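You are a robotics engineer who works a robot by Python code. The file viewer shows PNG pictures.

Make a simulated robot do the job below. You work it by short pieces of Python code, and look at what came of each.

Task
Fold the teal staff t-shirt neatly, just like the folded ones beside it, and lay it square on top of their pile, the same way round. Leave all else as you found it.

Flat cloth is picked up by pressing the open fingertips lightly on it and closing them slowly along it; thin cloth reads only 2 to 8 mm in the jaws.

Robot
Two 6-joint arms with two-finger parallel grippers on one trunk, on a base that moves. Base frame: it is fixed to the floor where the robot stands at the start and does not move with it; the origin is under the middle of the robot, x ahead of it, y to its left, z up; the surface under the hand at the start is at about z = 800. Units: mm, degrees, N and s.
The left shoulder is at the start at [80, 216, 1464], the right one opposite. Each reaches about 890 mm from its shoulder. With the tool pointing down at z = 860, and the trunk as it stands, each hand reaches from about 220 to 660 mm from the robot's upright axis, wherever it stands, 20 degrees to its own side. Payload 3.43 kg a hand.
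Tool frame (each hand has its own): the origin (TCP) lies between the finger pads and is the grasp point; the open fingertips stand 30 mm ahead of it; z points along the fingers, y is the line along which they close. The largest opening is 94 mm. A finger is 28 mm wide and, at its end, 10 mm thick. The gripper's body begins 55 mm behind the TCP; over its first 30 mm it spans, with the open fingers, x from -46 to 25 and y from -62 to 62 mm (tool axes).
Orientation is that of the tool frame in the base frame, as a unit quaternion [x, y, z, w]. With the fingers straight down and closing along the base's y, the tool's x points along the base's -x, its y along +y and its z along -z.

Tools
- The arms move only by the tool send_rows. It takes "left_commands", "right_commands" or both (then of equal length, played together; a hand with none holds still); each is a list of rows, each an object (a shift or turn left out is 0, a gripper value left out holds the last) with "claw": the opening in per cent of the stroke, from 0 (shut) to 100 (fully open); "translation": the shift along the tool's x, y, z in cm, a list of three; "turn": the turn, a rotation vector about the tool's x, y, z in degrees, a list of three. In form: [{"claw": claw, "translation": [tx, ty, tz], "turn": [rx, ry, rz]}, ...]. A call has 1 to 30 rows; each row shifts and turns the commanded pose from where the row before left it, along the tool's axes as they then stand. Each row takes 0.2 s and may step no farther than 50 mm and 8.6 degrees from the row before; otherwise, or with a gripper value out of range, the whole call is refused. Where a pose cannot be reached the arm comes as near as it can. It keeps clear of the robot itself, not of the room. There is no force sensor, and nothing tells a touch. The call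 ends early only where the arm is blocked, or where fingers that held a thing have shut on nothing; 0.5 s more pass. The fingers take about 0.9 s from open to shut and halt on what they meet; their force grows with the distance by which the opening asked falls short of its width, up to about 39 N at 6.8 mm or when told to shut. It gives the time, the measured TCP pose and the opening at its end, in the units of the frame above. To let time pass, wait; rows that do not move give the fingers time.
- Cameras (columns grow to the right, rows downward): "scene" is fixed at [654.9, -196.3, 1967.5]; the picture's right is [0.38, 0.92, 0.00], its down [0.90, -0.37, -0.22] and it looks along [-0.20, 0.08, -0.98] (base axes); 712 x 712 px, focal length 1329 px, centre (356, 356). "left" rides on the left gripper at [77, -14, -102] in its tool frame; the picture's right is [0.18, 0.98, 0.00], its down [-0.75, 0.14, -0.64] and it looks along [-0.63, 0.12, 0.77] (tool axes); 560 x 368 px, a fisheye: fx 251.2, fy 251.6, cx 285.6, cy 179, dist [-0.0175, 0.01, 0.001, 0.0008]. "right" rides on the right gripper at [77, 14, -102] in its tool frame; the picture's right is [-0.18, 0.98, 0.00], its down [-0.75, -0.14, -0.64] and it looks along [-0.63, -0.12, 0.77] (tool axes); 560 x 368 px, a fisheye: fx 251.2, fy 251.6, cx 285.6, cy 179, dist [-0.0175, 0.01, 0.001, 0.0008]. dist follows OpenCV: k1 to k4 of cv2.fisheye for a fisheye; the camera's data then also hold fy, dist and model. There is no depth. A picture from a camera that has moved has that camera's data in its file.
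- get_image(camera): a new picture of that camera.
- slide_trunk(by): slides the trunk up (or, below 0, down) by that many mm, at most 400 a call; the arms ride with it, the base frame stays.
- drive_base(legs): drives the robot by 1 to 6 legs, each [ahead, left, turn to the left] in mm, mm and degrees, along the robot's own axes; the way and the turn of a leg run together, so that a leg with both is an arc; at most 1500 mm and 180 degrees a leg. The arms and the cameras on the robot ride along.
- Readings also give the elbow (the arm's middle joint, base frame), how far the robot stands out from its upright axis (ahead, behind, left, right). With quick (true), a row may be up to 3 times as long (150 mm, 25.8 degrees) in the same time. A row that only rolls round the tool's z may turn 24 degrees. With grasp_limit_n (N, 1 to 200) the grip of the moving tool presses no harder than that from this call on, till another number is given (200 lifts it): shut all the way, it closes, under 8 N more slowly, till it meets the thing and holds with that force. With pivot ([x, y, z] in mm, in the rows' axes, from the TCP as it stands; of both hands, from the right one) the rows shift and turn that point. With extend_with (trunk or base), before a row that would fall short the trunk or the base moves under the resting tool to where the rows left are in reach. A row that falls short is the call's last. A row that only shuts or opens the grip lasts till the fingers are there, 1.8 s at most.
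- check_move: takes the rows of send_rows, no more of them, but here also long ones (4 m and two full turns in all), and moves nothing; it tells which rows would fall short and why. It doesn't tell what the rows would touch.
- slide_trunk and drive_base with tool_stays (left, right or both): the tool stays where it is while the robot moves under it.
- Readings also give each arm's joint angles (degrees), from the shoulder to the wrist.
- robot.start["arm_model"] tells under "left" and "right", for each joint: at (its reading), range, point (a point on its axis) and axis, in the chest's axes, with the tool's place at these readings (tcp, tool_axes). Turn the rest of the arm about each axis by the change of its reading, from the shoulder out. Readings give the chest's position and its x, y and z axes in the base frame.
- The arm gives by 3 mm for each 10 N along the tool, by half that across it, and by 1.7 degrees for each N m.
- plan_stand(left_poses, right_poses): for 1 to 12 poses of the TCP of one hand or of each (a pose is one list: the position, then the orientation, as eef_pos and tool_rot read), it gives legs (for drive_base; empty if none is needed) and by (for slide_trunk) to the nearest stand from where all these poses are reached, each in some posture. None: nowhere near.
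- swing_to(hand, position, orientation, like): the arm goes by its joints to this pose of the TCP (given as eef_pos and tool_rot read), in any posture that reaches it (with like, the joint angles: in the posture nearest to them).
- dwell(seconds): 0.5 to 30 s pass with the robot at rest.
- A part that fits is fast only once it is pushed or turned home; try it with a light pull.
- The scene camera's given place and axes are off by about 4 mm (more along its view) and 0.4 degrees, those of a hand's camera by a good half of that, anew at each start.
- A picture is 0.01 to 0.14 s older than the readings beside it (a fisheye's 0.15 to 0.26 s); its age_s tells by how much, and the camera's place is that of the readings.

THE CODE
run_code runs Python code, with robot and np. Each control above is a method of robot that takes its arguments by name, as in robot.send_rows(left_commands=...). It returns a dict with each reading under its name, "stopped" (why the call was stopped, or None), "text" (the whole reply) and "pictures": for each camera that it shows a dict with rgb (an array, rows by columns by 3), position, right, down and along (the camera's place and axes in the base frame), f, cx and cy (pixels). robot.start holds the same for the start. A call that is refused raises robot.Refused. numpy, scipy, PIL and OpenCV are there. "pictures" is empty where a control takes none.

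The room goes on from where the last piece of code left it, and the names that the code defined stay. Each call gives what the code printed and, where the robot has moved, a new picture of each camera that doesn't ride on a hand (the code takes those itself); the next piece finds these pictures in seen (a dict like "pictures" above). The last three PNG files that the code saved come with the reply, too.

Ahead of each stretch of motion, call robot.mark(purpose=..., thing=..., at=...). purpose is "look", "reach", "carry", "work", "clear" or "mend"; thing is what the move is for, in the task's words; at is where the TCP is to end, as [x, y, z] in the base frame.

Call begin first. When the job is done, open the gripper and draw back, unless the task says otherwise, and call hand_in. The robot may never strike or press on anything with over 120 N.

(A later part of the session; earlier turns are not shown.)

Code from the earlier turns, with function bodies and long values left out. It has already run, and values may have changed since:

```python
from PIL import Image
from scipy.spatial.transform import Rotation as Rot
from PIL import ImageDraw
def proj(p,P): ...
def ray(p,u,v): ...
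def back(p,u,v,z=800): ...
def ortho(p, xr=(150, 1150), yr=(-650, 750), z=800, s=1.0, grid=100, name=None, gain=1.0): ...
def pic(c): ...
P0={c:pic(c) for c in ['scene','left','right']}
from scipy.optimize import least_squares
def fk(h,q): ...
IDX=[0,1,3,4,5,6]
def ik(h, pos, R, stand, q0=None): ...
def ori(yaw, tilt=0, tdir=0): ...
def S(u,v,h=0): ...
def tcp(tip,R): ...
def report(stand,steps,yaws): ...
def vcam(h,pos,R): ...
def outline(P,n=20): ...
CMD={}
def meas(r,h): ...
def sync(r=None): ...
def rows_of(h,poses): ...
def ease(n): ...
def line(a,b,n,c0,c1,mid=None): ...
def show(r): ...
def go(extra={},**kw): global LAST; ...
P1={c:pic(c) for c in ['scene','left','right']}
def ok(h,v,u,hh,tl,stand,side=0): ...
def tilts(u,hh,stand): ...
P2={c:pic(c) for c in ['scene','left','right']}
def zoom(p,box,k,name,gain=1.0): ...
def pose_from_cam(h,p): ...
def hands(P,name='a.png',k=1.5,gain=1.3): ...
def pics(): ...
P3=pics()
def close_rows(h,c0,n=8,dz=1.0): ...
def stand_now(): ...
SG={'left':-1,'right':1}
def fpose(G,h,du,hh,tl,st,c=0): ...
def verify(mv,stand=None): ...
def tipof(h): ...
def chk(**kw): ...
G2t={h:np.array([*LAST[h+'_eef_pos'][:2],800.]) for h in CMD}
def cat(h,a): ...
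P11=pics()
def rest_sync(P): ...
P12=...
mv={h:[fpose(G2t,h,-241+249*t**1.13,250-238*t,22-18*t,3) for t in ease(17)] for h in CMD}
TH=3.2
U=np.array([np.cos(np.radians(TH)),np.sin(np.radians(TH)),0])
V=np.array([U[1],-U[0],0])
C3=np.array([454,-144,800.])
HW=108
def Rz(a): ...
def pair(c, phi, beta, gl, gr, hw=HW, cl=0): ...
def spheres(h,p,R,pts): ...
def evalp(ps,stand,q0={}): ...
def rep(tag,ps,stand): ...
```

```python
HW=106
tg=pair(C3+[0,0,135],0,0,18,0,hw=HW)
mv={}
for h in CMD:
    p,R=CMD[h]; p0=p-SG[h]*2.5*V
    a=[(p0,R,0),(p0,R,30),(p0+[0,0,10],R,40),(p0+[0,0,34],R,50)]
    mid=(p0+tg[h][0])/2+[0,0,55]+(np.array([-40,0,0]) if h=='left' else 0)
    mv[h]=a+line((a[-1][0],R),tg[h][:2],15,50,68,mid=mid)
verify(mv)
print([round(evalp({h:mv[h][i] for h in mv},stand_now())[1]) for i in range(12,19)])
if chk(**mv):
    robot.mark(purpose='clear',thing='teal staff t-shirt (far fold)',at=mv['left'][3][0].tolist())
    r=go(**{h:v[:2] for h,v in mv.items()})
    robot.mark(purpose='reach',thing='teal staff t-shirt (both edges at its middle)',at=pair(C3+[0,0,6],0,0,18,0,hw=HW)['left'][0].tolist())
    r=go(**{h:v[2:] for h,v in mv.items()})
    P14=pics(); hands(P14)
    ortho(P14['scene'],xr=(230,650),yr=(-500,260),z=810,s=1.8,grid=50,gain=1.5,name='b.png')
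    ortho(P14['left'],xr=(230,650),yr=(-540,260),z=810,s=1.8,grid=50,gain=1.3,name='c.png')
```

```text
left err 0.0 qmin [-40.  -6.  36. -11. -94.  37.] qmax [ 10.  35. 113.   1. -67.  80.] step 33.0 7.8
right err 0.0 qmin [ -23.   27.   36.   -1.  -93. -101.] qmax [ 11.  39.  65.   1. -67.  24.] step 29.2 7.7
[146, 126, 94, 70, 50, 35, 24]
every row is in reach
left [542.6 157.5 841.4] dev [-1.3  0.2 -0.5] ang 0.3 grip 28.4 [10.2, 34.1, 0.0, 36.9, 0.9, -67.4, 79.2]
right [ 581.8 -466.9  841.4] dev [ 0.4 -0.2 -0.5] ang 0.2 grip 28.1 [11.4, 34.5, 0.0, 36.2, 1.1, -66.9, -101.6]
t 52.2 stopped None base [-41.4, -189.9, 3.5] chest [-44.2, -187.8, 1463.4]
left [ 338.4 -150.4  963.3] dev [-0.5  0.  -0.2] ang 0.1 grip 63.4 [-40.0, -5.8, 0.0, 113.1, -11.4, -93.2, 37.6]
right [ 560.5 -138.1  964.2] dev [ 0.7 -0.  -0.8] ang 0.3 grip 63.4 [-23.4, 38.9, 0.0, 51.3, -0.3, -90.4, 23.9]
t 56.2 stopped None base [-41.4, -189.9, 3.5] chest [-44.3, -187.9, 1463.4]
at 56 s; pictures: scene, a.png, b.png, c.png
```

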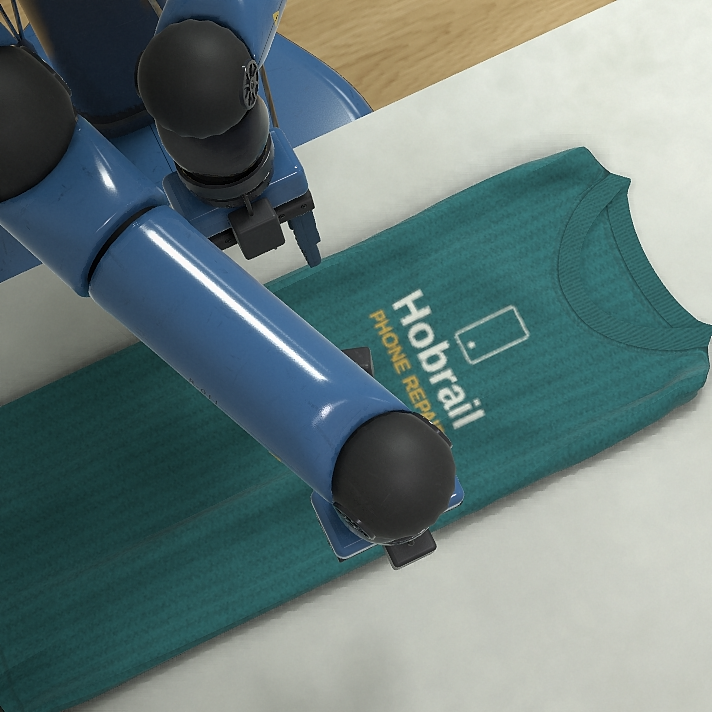

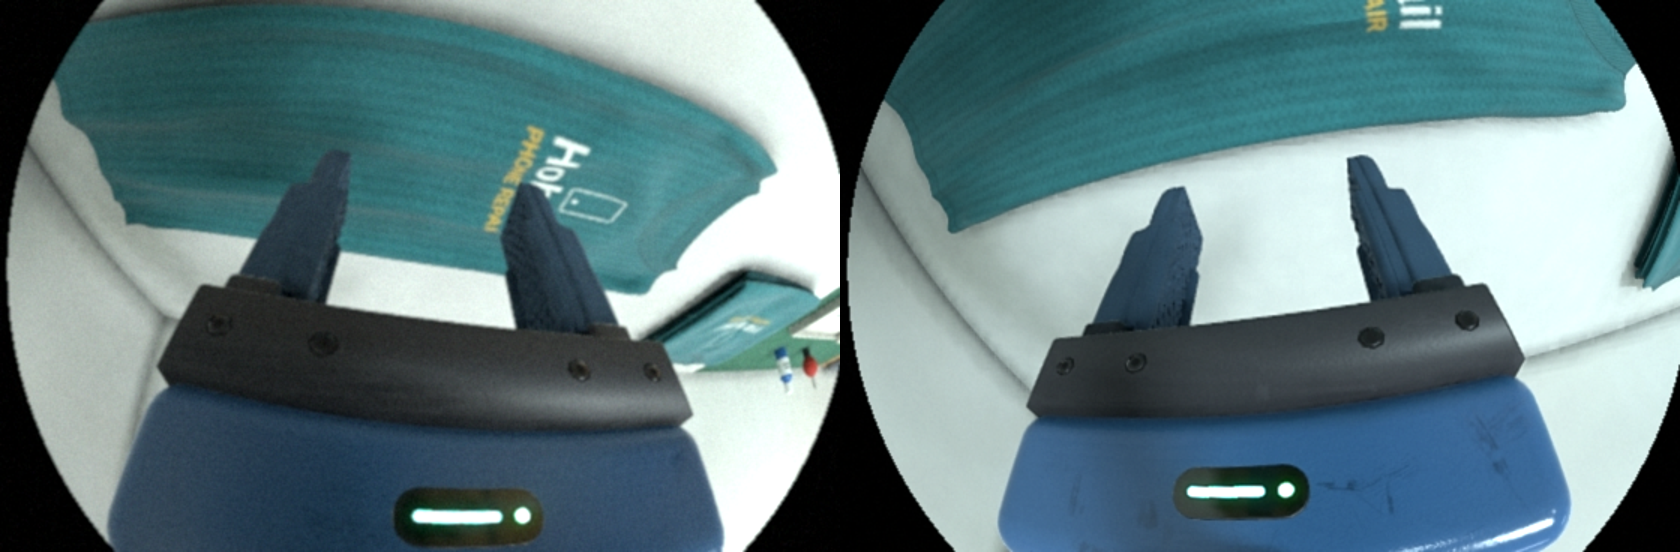

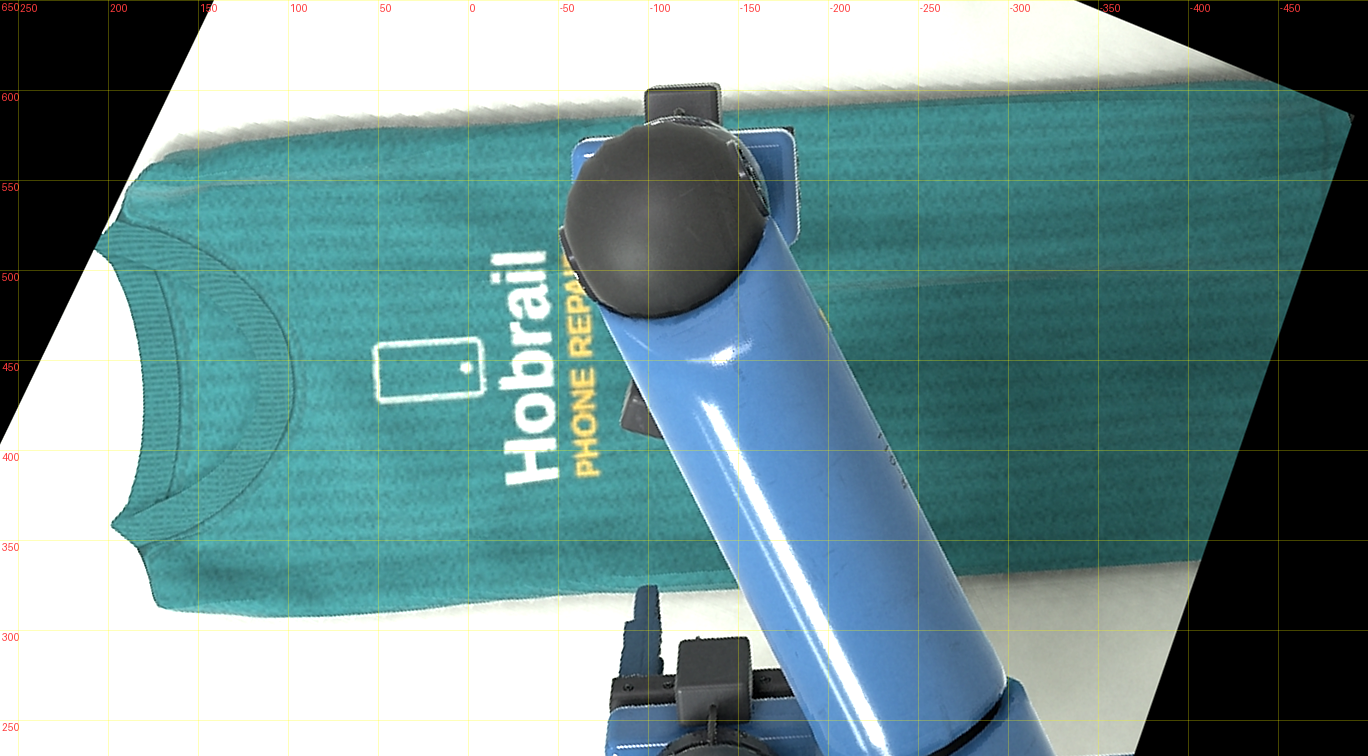

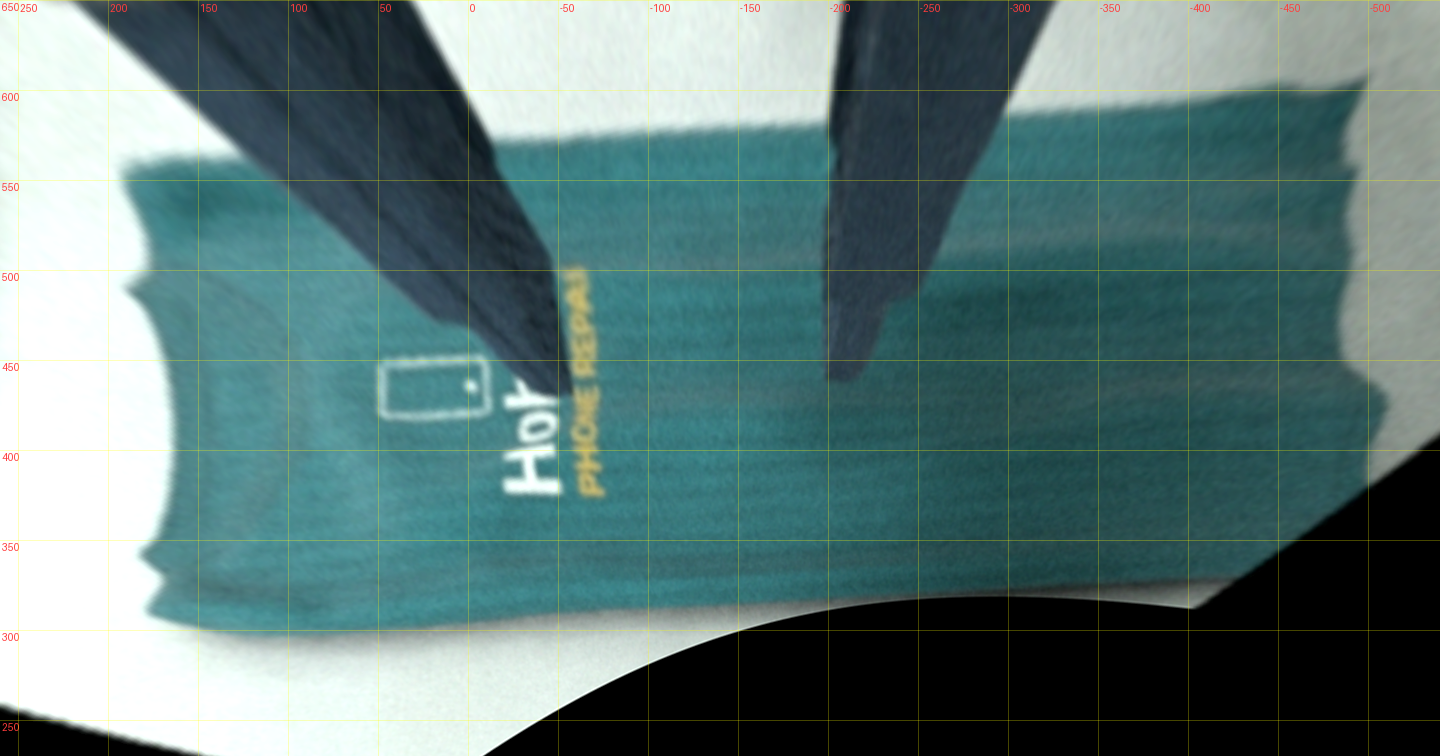

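```python
C3=np.array([451,-150,800.]); HW=109
r=robot.slide_trunk(by=-93); LAST=r; sync(); show(r)
tg=pair(C3,0,0,18,0,hw=HW)
mv={h:line(CMD[h],(tg[h][0]+[0,0,dz],tg[h][1]),5,68,68,mid=tg[h][0]+[0,0,22]) for h,dz in (('left',4.5),('right',1.5))}
verify(mv)
if chk(**mv):
    r=go(**mv)
    P15=pics(); hands(P15)
```

```text
left [ 338.5 -150.1  871. ] dev [0. 0. 0.] ang 0.0 grip 63.4 [-39.9, -5.7, 0.0, 113.2, -11.4, -93.3, 37.6]
right [ 560.3 -138.   871.9] dev [0. 0. 0.] ang 0.0 grip 63.4 [-23.4, 38.9, 0.0, 51.4, -0.3, -90.5, 23.8]
t 57.9 stopped None base [-41.4, -189.9, 3.5] chest [-44.7, -187.9, 1370.4]
left err 0.0 qmin [-41.  -7. 107. -12. -92.  38.] qmax [-40.  -6. 112. -11. -87.  40.] step 9.9 0.0
right err 0.0 qmin [-23.  39.  42.  -0. -89.  23.] qmax [-23.  40.  50.   0. -82.  24.] step 10.4 0.1
every row is in reach
left [ 332.7 -157.1  836.1] dev [-0.2 -0.5  3.1] ang 0.4 grip 63.4 [-41.6, -6.5, 0.0, 107.4, -11.9, -87.1, 40.5]
right [ 560.3 -143.4  834.8] dev [0.5 0.5 3.3] ang 0.4 grip 63.4 [-22.7, 40.0, 0.0, 42.6, 0.3, -82.3, 23.0]
t 59.3 stopped None base [-41.4, -189.9, 3.5] chest [-46.4, -187.5, 1370.8]
at 59 s; pictures: scene, a.png
```

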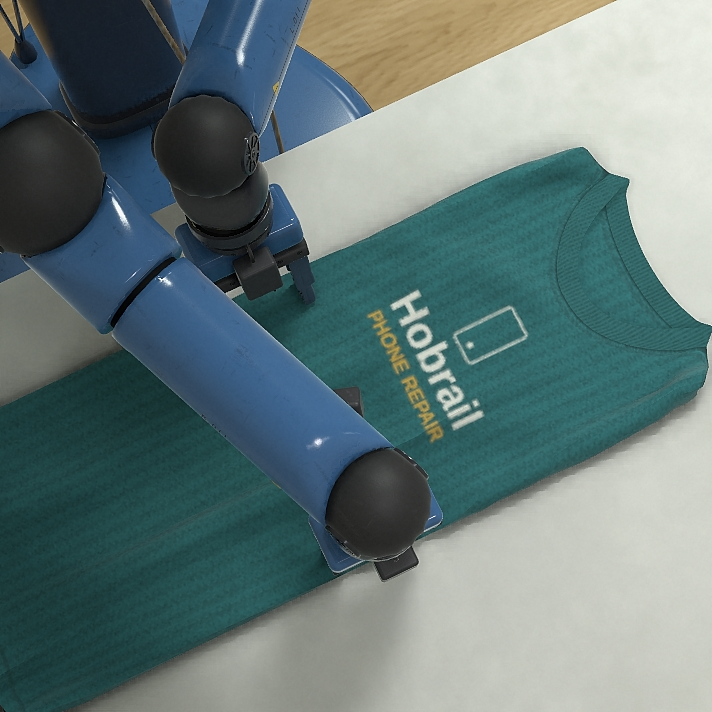

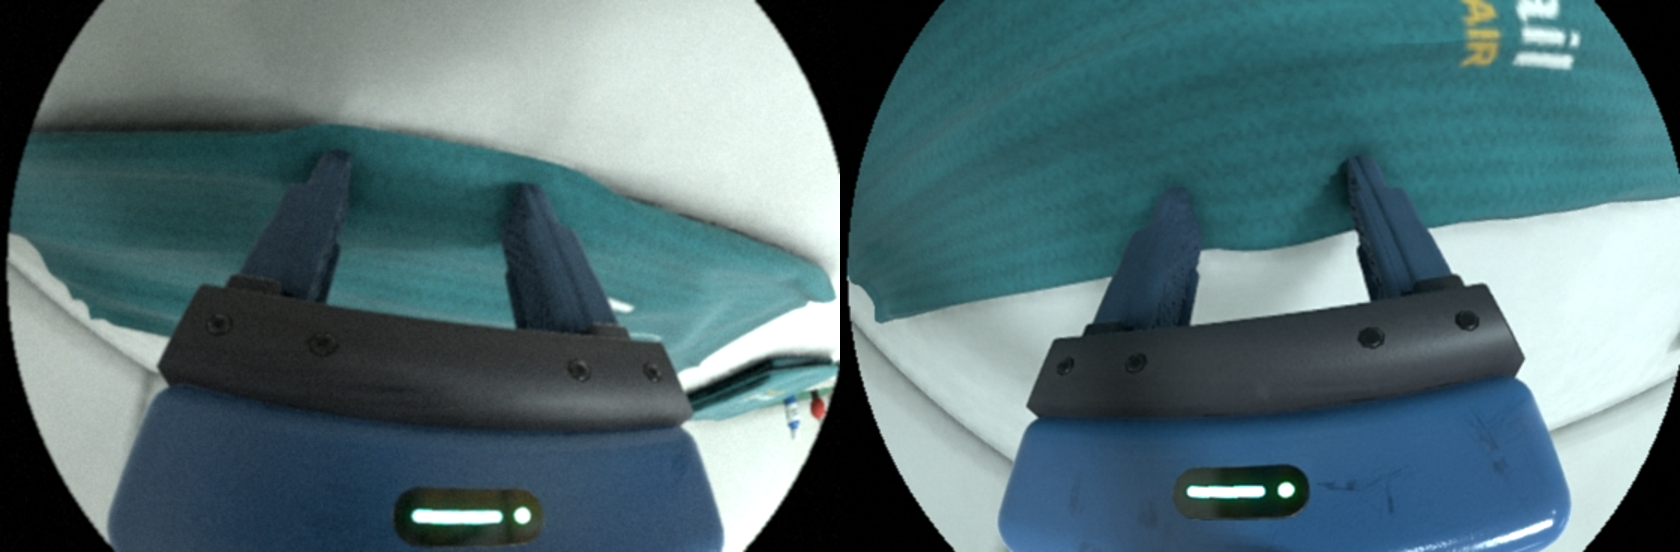

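```python
n=14
mv={h:[(CMD[h][0]+[0,0,0.05*(i+1)],CMD[h][1],68*(1-(i+1)/n)) for i in range(n)] for h in CMD}
for h in mv: mv[h]+= [mv[h][-1]]*2
r=go(**mv)
P16=pics(); hands(P16)
zoom(P16['left'],(150,40,430,200),5,'b.png',1.6)
zoom(P16['right'],(150,20,430,220),5,'c.png',1.4)
```

```text
left [ 333.1 -157.6  836.1] dev [ 0.2 -1.   2.4] ang 0.2 grip 7.2 [-41.3, -6.4, 0.0, 107.5, -11.3, -87.3, 39.8]
right [ 560.2 -143.   834.6] dev [0.4 0.9 2.4] ang 0.5 grip 7.9 [-22.8, 40.0, 0.0, 42.5, 0.2, -82.4, 23.5]
t 69.7 stopped None base [-41.4, -189.9, 3.5] chest [-46.0, -187.9, 1370.5]
at 70 s; pictures: scene, a.png, b.png, c.png
```

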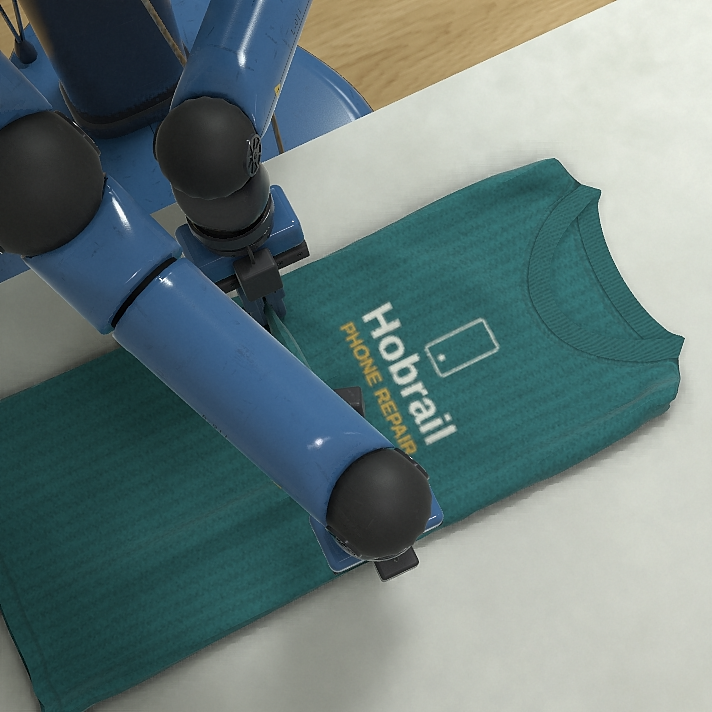

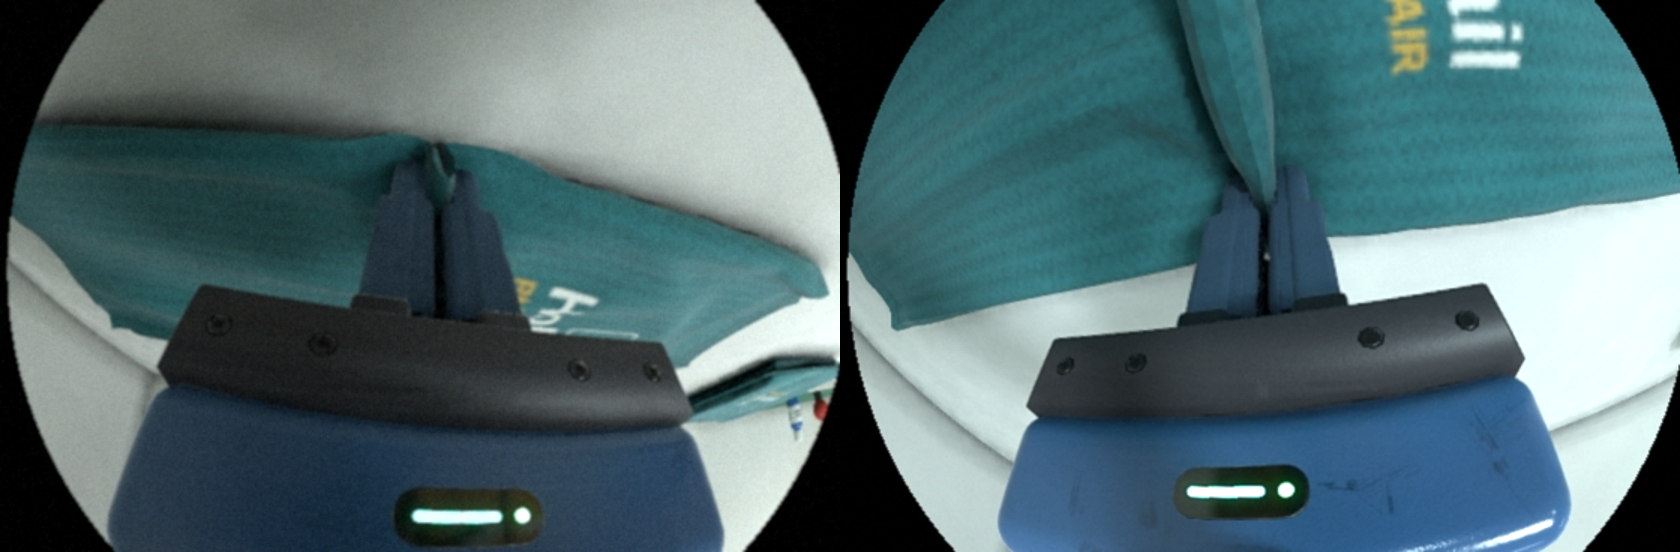

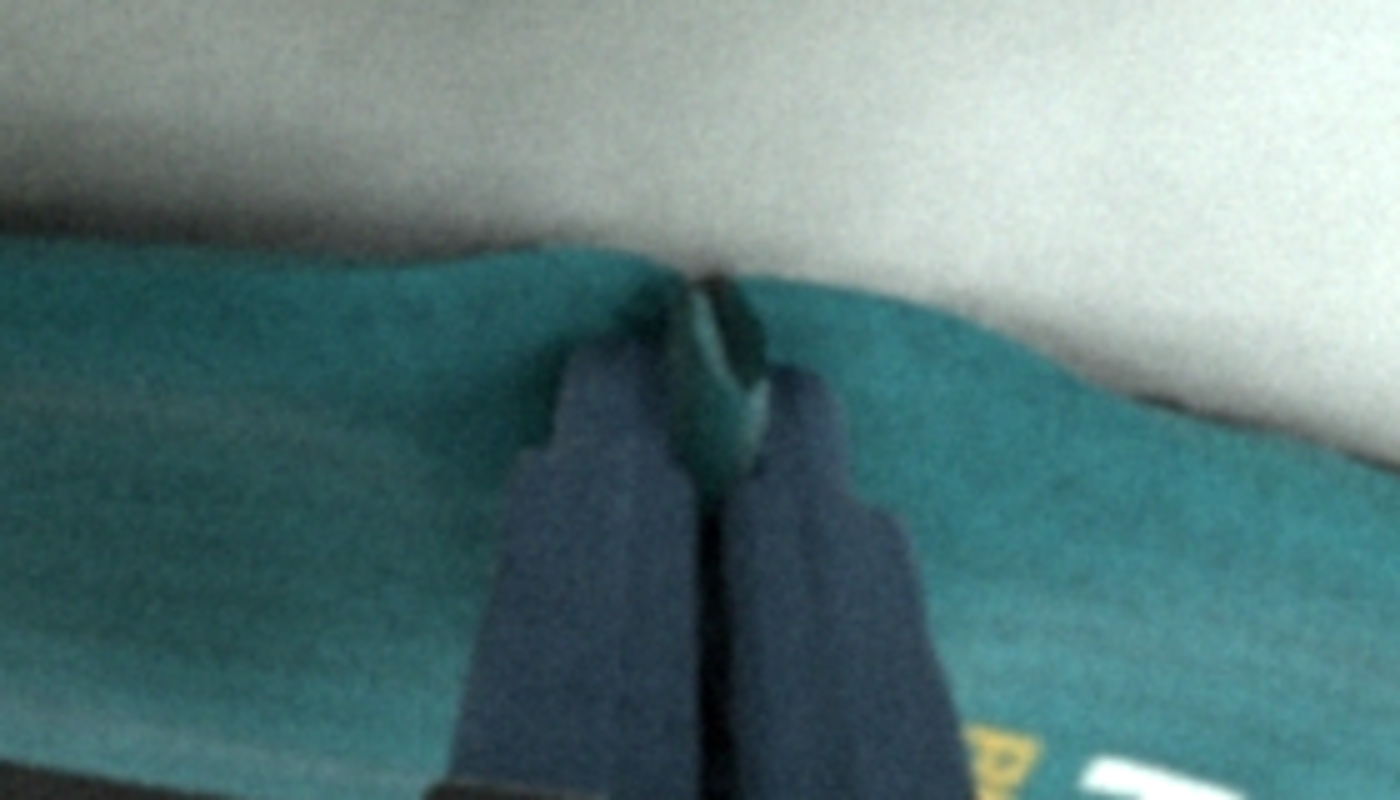

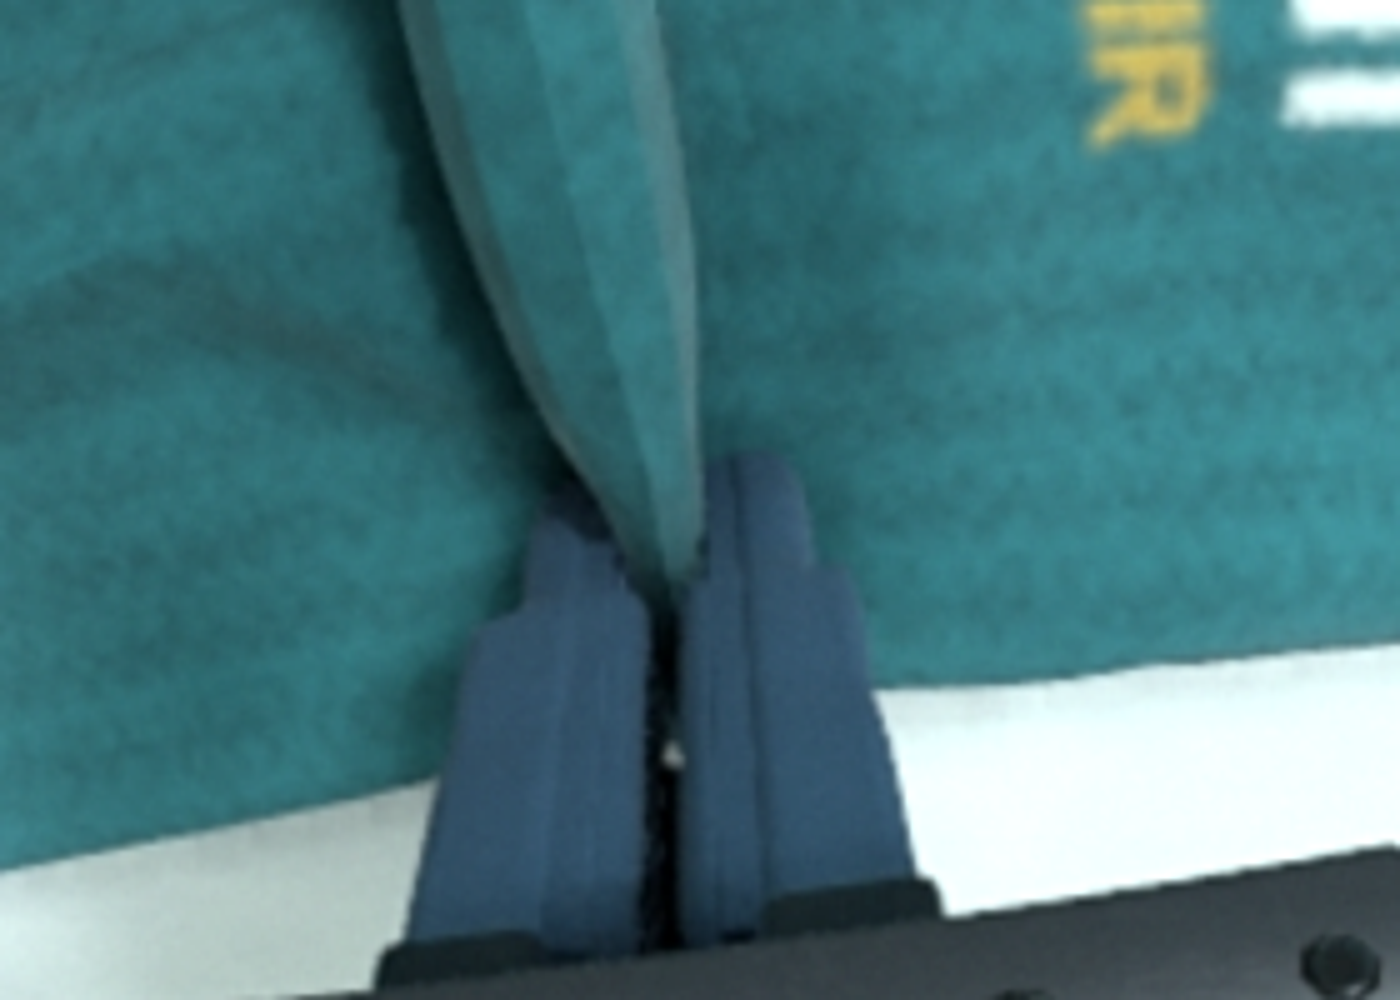

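```python
robot.mark(purpose='work',thing='teal staff t-shirt: lift at the middle to fold it in half',at=[333,-157,1100])
r=robot.slide_trunk(by=136); LAST=r; sync(); show(r)
P17=pics(); hands(P17)
zoom(P17['left'],(100,0,480,230),3.6,'b.png',1.7)
```

```text
left [ 333.4 -156.5  968. ] dev [0. 0. 0.] ang 0.0 grip 7.2 [-41.2, -6.4, 0.0, 107.0, -11.4, -87.0, 39.9]
right [ 560.  -143.4  967.1] dev [0. 0. 0.] ang 0.0 grip 7.9 [-22.8, 40.0, 0.0, 42.2, 0.2, -82.2, 23.5]
t 72.0 stopped None base [-41.5, -189.9, 3.5] chest [-44.1, -187.7, 1506.2]
at 72 s; pictures: scene, a.png, b.png
```

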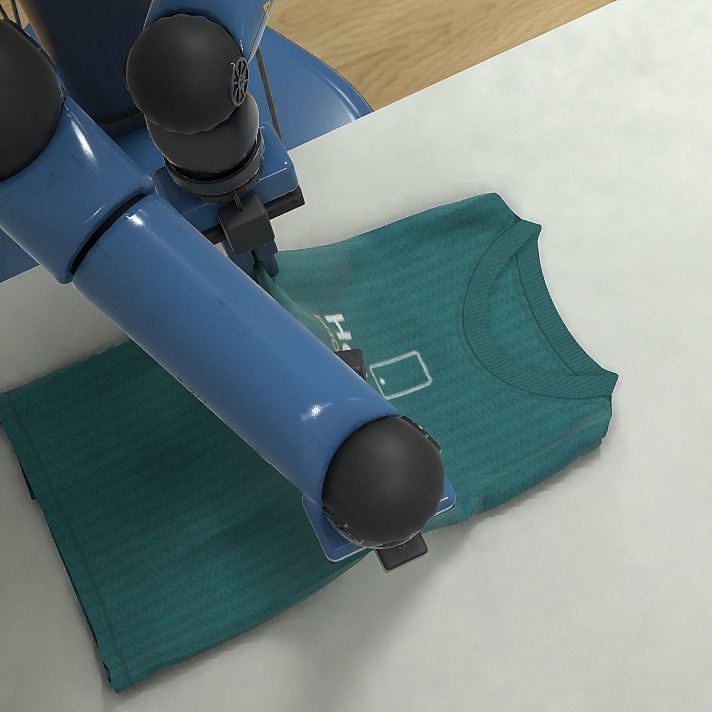

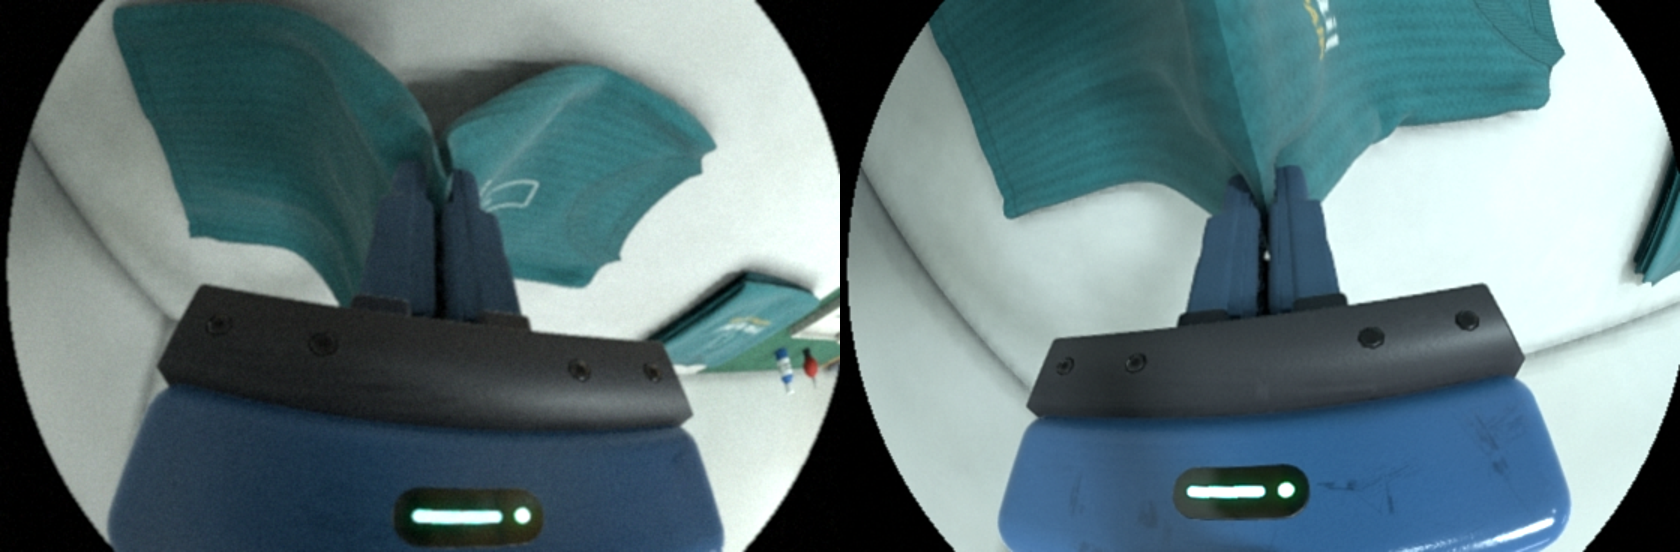

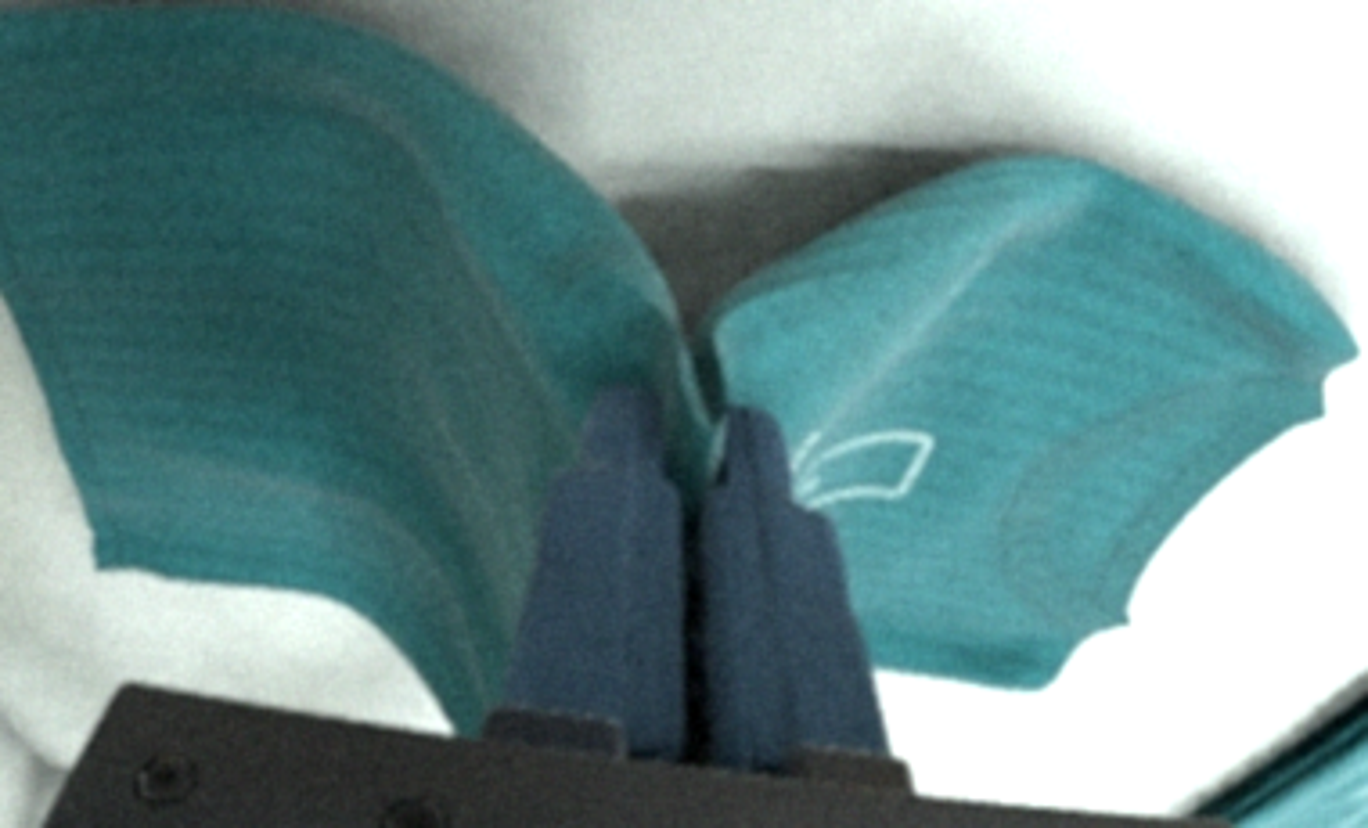

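```python
from scipy.interpolate import PchipInterpolator
def hang(x,y,z,phi,beta,gl,hw=110,cl=0):
    ps=pair([x,y,z],phi,beta,gl,0,hw=hw,cl=cl)
    p,R,c=ps['left']; ps['left']=(p+Rz(TH+phi)@Rot.from_euler('x',beta,degrees=True).as_matrix()@np.array([0,0,2.5]),R,c)
    return ps
K=np.array([[0,451.3,-149.7,937,0,0,18],
            [.24,452,-150,1050,0,0,22],
            [.44,456,-150,1128,-11,8,26],
            [.70,476,-152,1178,-48,28,23],
            [1.,505,-154,1200,-89.5,46,18]])
sp=PchipInterpolator(K[:,0],K[:,1:])
path=[hang(*sp(t)) for t in ease(30)]
mv={h:[p[h] for p in path] for h in CMD}
verify(mv)
print([round(evalp(p,stand_now())[1]) for p in path[::2]])
okk=chk(**mv)
```

```text
left err 1.8 qmin [ -44.   -7.  109.  -23. -115.  -85.] qmax [ -6.   5. 142.  13. -88.  40.] step 17.3 7.6
right err 0.0 qmin [ -23.    7.   44.  -14. -115.   23.] qmax [ -8.  40. 131.  16. -84. 103.] step 17.8 7.7
[37, 29, 24, 22, 25, 26, 34, 57, 98, 109, 107, 105, 103, 101, 100]
every row is in reach
at 72 s; pictures: scene
```

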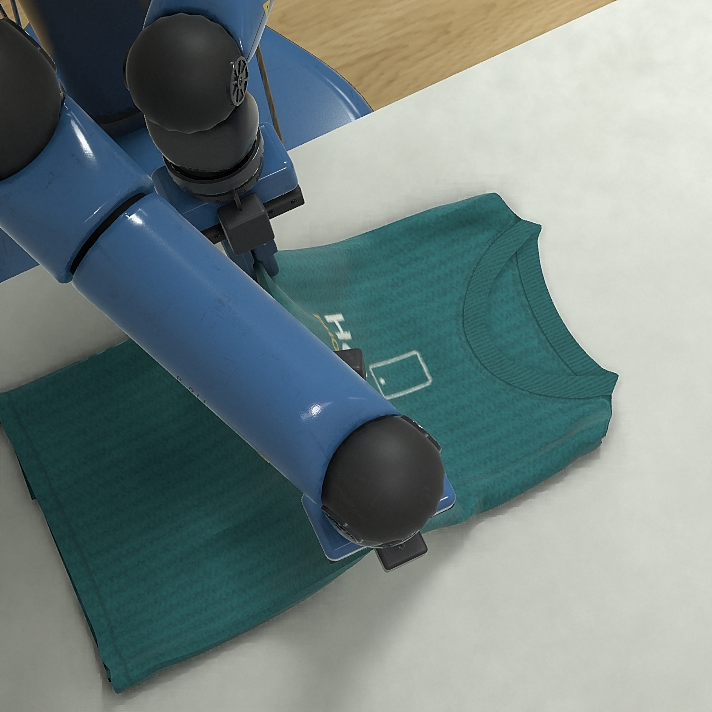

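```python
K=np.array([[0,451.3,-149.7,937,0,0,18],
            [.24,452,-150,1048,0,0,25],
            [.44,456,-150,1124,-12,11,28],
            [.70,477,-152,1175,-48,32,24],
            [1.,505,-154,1200,-89.5,48,18]])
sp=PchipInterpolator(K[:,0],K[:,1:])
path=[hang(*sp(t)) for t in ease(30)]
mv={h:[p[h] for p in path] for h in CMD}
verify(mv)
print([round(evalp(p,stand_now())[1]) for p in path[::2]])
if chk(**mv):
    robot.mark(purpose='carry',thing='teal staff t-shirt',at=mv['left'][-1][0].tolist())
    r=go(**mv)
    P18=pics(); hands(P18)
```

```text
left err 0.0 qmin [ -46.   -7.  109.  -27. -112.  -86.] qmax [ -6.   3. 142.  13. -87.  40.] step 16.8 7.2
right err 0.0 qmin [ -23.    5.   44.  -14. -113.   23.] qmax [ -7.  40. 132.  19. -84. 103.] step 17.5 7.5
[38, 32, 26, 23, 26, 31, 40, 65, 105, 111, 108, 106, 104, 102, 100]
every row is in reach
left [ 472.3  -36.5 1221.7] dev [-2.  -0.   0.9] ang 0.6 grip 7.2 [-6.6, 2.8, 0.0, 133.6, 12.8, -86.7, -86.0]
right [ 489.3 -266.3 1220. ] dev [-0.6 -1.1 -0.1] ang 0.5 grip 7.2 [-19.0, 5.3, 0.0, 132.1, -13.5, -91.0, 102.7]
t 79.4 stopped None base [-41.4, -190.0, 3.5] chest [-44.2, -187.7, 1506.2]
at 80 s; pictures: scene, a.png
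```

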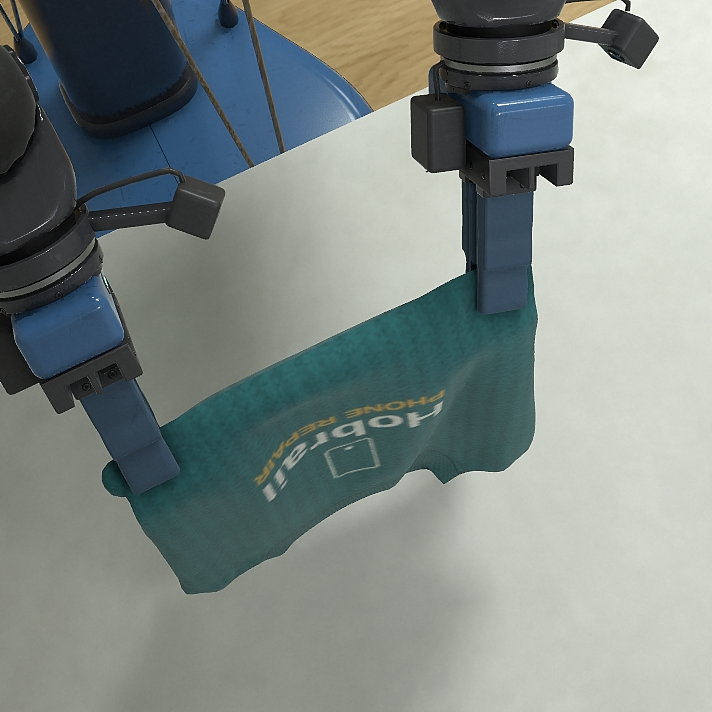

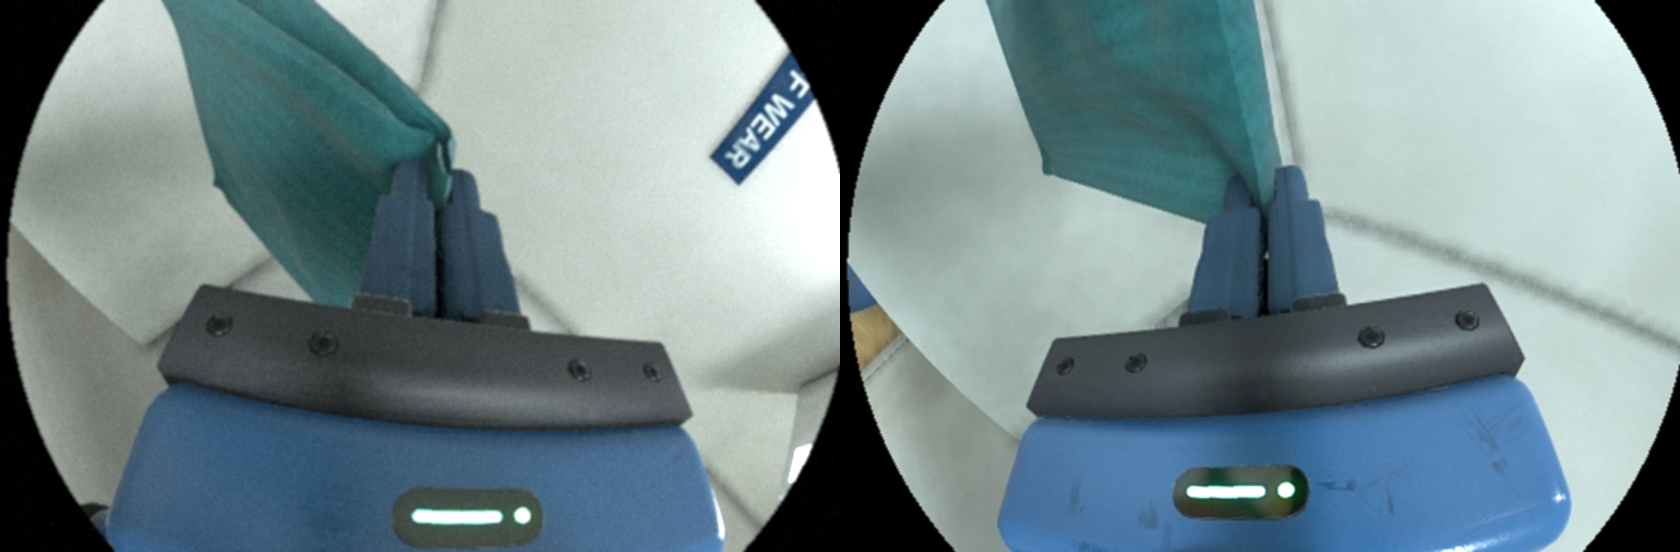

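```python
W=Image.new('RGB',(720*2,720*2))
for i,P in enumerate([P0,P1,P2,P12]):
    W.paste(ortho(P['left'],xr=(410,810),yr=(260,660),z=846,s=1.8,grid=50,gain=1.25),(720*(i%2),720*(i//2)))
W.save('a.png')
```

```text
at 80 s; pictures: a.png
```

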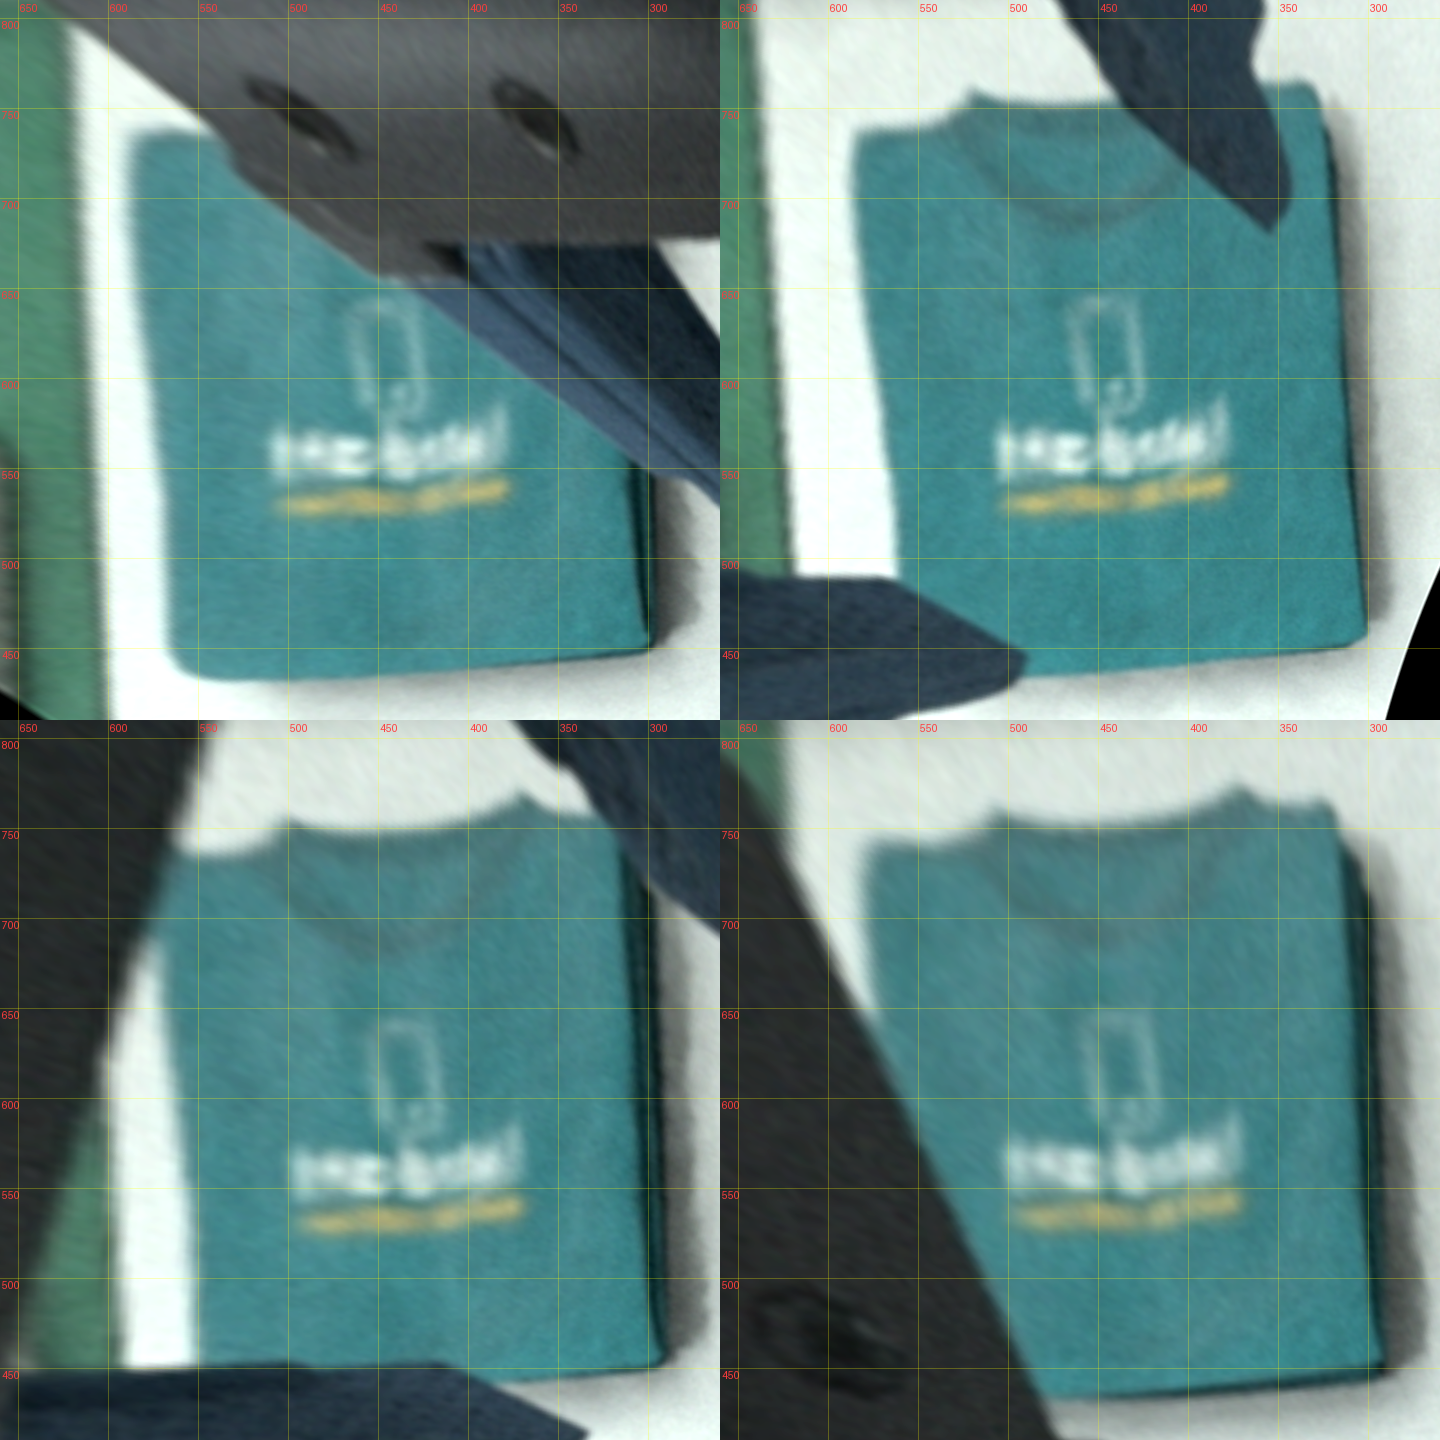

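```python
obs=[]
def addt(P,d):
    for k,(px,py) in d.items(): obs.append((P['left'],k,proj(P['left'],np.array([810-py/1.8,660-px/1.8,846]))))
addt(P0,dict(yl=(277,505),yr=(510,487),tl=(349,302),tr=(415,298),fl=(130,133),nr=(648,645)))
addt(P1,dict(yl=(282,504),yr=(510,484),tl=(350,301),tr=(413,297),fl=(134,131),nl=(251,89),fr=(597,85),nr=(645,637)))
addt(P2,dict(yl=(301,505),yr=(524,487),tl=(371,302),tr=(432,298),nl=(283,98),nrk=(523,72),nr=(660,640)))
addt(P12,dict(yl=(292,498),yr=(522,482),tl=(364,293),tr=(431,290),fl=(145,126),nl=(272,86),nrk=(520,66),fr=(612,82),nr=(661,642)))
def addw(P,z,d):
    for k,(x,y) in d.items(): obs.append((P['left'],k,proj(P['left'],np.array([x,y,z]))))
addw(P0,800,dict(s_nn=(460,209),s_fn=(615,219),s_p1=(532,55),s_p2=(565,57)))
addw(P1,802,dict(s_fn=(617,212),s_fs=(757,162),s_tc=(157,649)))
addw(P2,802,dict(s_nn=(462,205),s_fn=(615,213),s_fs=(750,162),s_tc=(160,651)))
addw(P3,802,dict(s_fn=(624,212),s_ns=(336,134)))
scn=dict(s_nn=(470,211),s_ns=(338,142),s_p1=(542.5,58),s_p2=(575,60.5))
names=sorted({k for _,k,_ in obs})
def corr(p,e):
    B=np.array([p['right'],p['down'],p['along']]).T; B2=B@Rot.from_rotvec(np.radians(e[:3])).as_matrix()
    q=dict(p); q['right'],q['down'],q['along']=B2.T; q['position']=p['position']+B@e[3:6]; return q
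X0=np.array([back(p,*uv,803 if k[:2]=='s_' else 846) for k in names for p,kk,uv in [next(o for o in obs if o[1]==k)]])
def res(x):
    e=x[:6]; b=x[6:8]; X=x[8:].reshape(-1,3); r=[e[:3]/1.5,e[3:]/2.5,b/7]
    for p,k,uv in obs: r.append((proj(corr(p,e),X[names.index(k)])-uv)/1.0)
    for k in names:
        if k[:2]=='s_': r.append([(X[names.index(k),2]-(800.5 if k=='s_tc' else 803))/1.])
    for k,v in scn.items(): r.append((X[names.index(k),:2]+b-v)/1.5)
    return np.concatenate(r)
s=least_squares(res,np.r_[np.zeros(8),X0.ravel()],loss='soft_l1')
EL=s.x[:6]; print(s.x[:8].round(2),np.sqrt(np.mean(s.fun**2)))
for k,X in zip(names,s.x[8:].reshape(-1,3)): print(k,X.round(1))
```

```text
[-0.53 -0.08 -0.35  0.46  3.24  2.62  3.66  2.23] 0.46248408154193027
fl [755.7 610.7 837.1]
fr [784.6 341.2 835. ]
nl [794.4 553.4 825. ]
nr [461.2 312.2 831.2]
nrk [800.9 399.9 829.7]
s_fn [621.9 219.2 803.1]
s_fs [761.4 169.9 803. ]
s_nn [465.9 209.3 803.1]
s_ns [334.6 139.1 802.8]
s_p1 [538.7  55.9 803. ]
s_p2 [571.4  58.2 803. ]
s_tc [158.5 658.3 800.6]
tl [658.8 484.2 835.1]
tr [662.1 447.8 834. ]
yl [538.5 521.  837.2]
yr [550.3 389.7 835.9]
at 80 s; pictures: none, as the robot has not moved
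```

```python
PC=np.array([607,461.5]); PA=5.0
def rect(c,L,Wd,a,z):
    F=Rz(a); return np.array([[*c,z]])+np.array([[sx*L/2,sy*Wd/2,0] for sx,sy in ((-1,-1),(-1,1),(1,1),(1,-1))])@F.T
def over(im,xr,yr,s,P,col=(255,0,0)):
    d=ImageDraw.Draw(im); q=[((yr[1]-p[1])*s,(xr[1]-p[0])*s) for p in P]; d.line(q+q[:1],fill=col,width=1); return im
W=Image.new('RGB',(720*2,720*2))
for i,P in enumerate([P0,P1,P2,P12]):
    im=ortho(corr(P['left'],EL),xr=(415,815),yr=(260,660),z=835,s=1.8,grid=50,gain=1.25)
    W.paste(over(im,(415,815),(260,660),1.8,rect(PC,326,272,PA,835)),(720*(i%2),720*(i//2)))
W.save('a.png')
UP=Rz(PA)[:,0]
stand=(-75,385,5,1506)
for du,z,b in [(-95,1200,48),(60,1190,48),(175,1165,50),(20,1010,50),(-150,865,48)]:
    c=PC+du*UP[:2]; rep(f'{du} {z}',hang(*c,z,PA-TH-90,b,18),stand)
```

```text
-95 1200 clear 99 l e0 [-3, 9, 126, 16, -86, -89] r e0 [-20, 11, 124, -15, -89, 104]
60 1190 clear 99 l e0 [-2, 29, 92, 17, -74, -94] r e0 [-14, 31, 91, -11, -75, 102]
175 1165 clear 99 l e0 [-2, 47, 54, 21, -53, -102] r e0 [-12, 48, 53, -11, -52, 104]
20 1010 clear 99 l e0 [-2, 16, 79, 23, -46, -105] r e0 [-15, 17, 77, -16, -47, 111]
-150 865 clear 99 l e0 [-3, -7, 80, 34, -29, -118] r e0 [-23, -4, 79, -33, -33, 134]
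at 80 s; pictures: a.png
```

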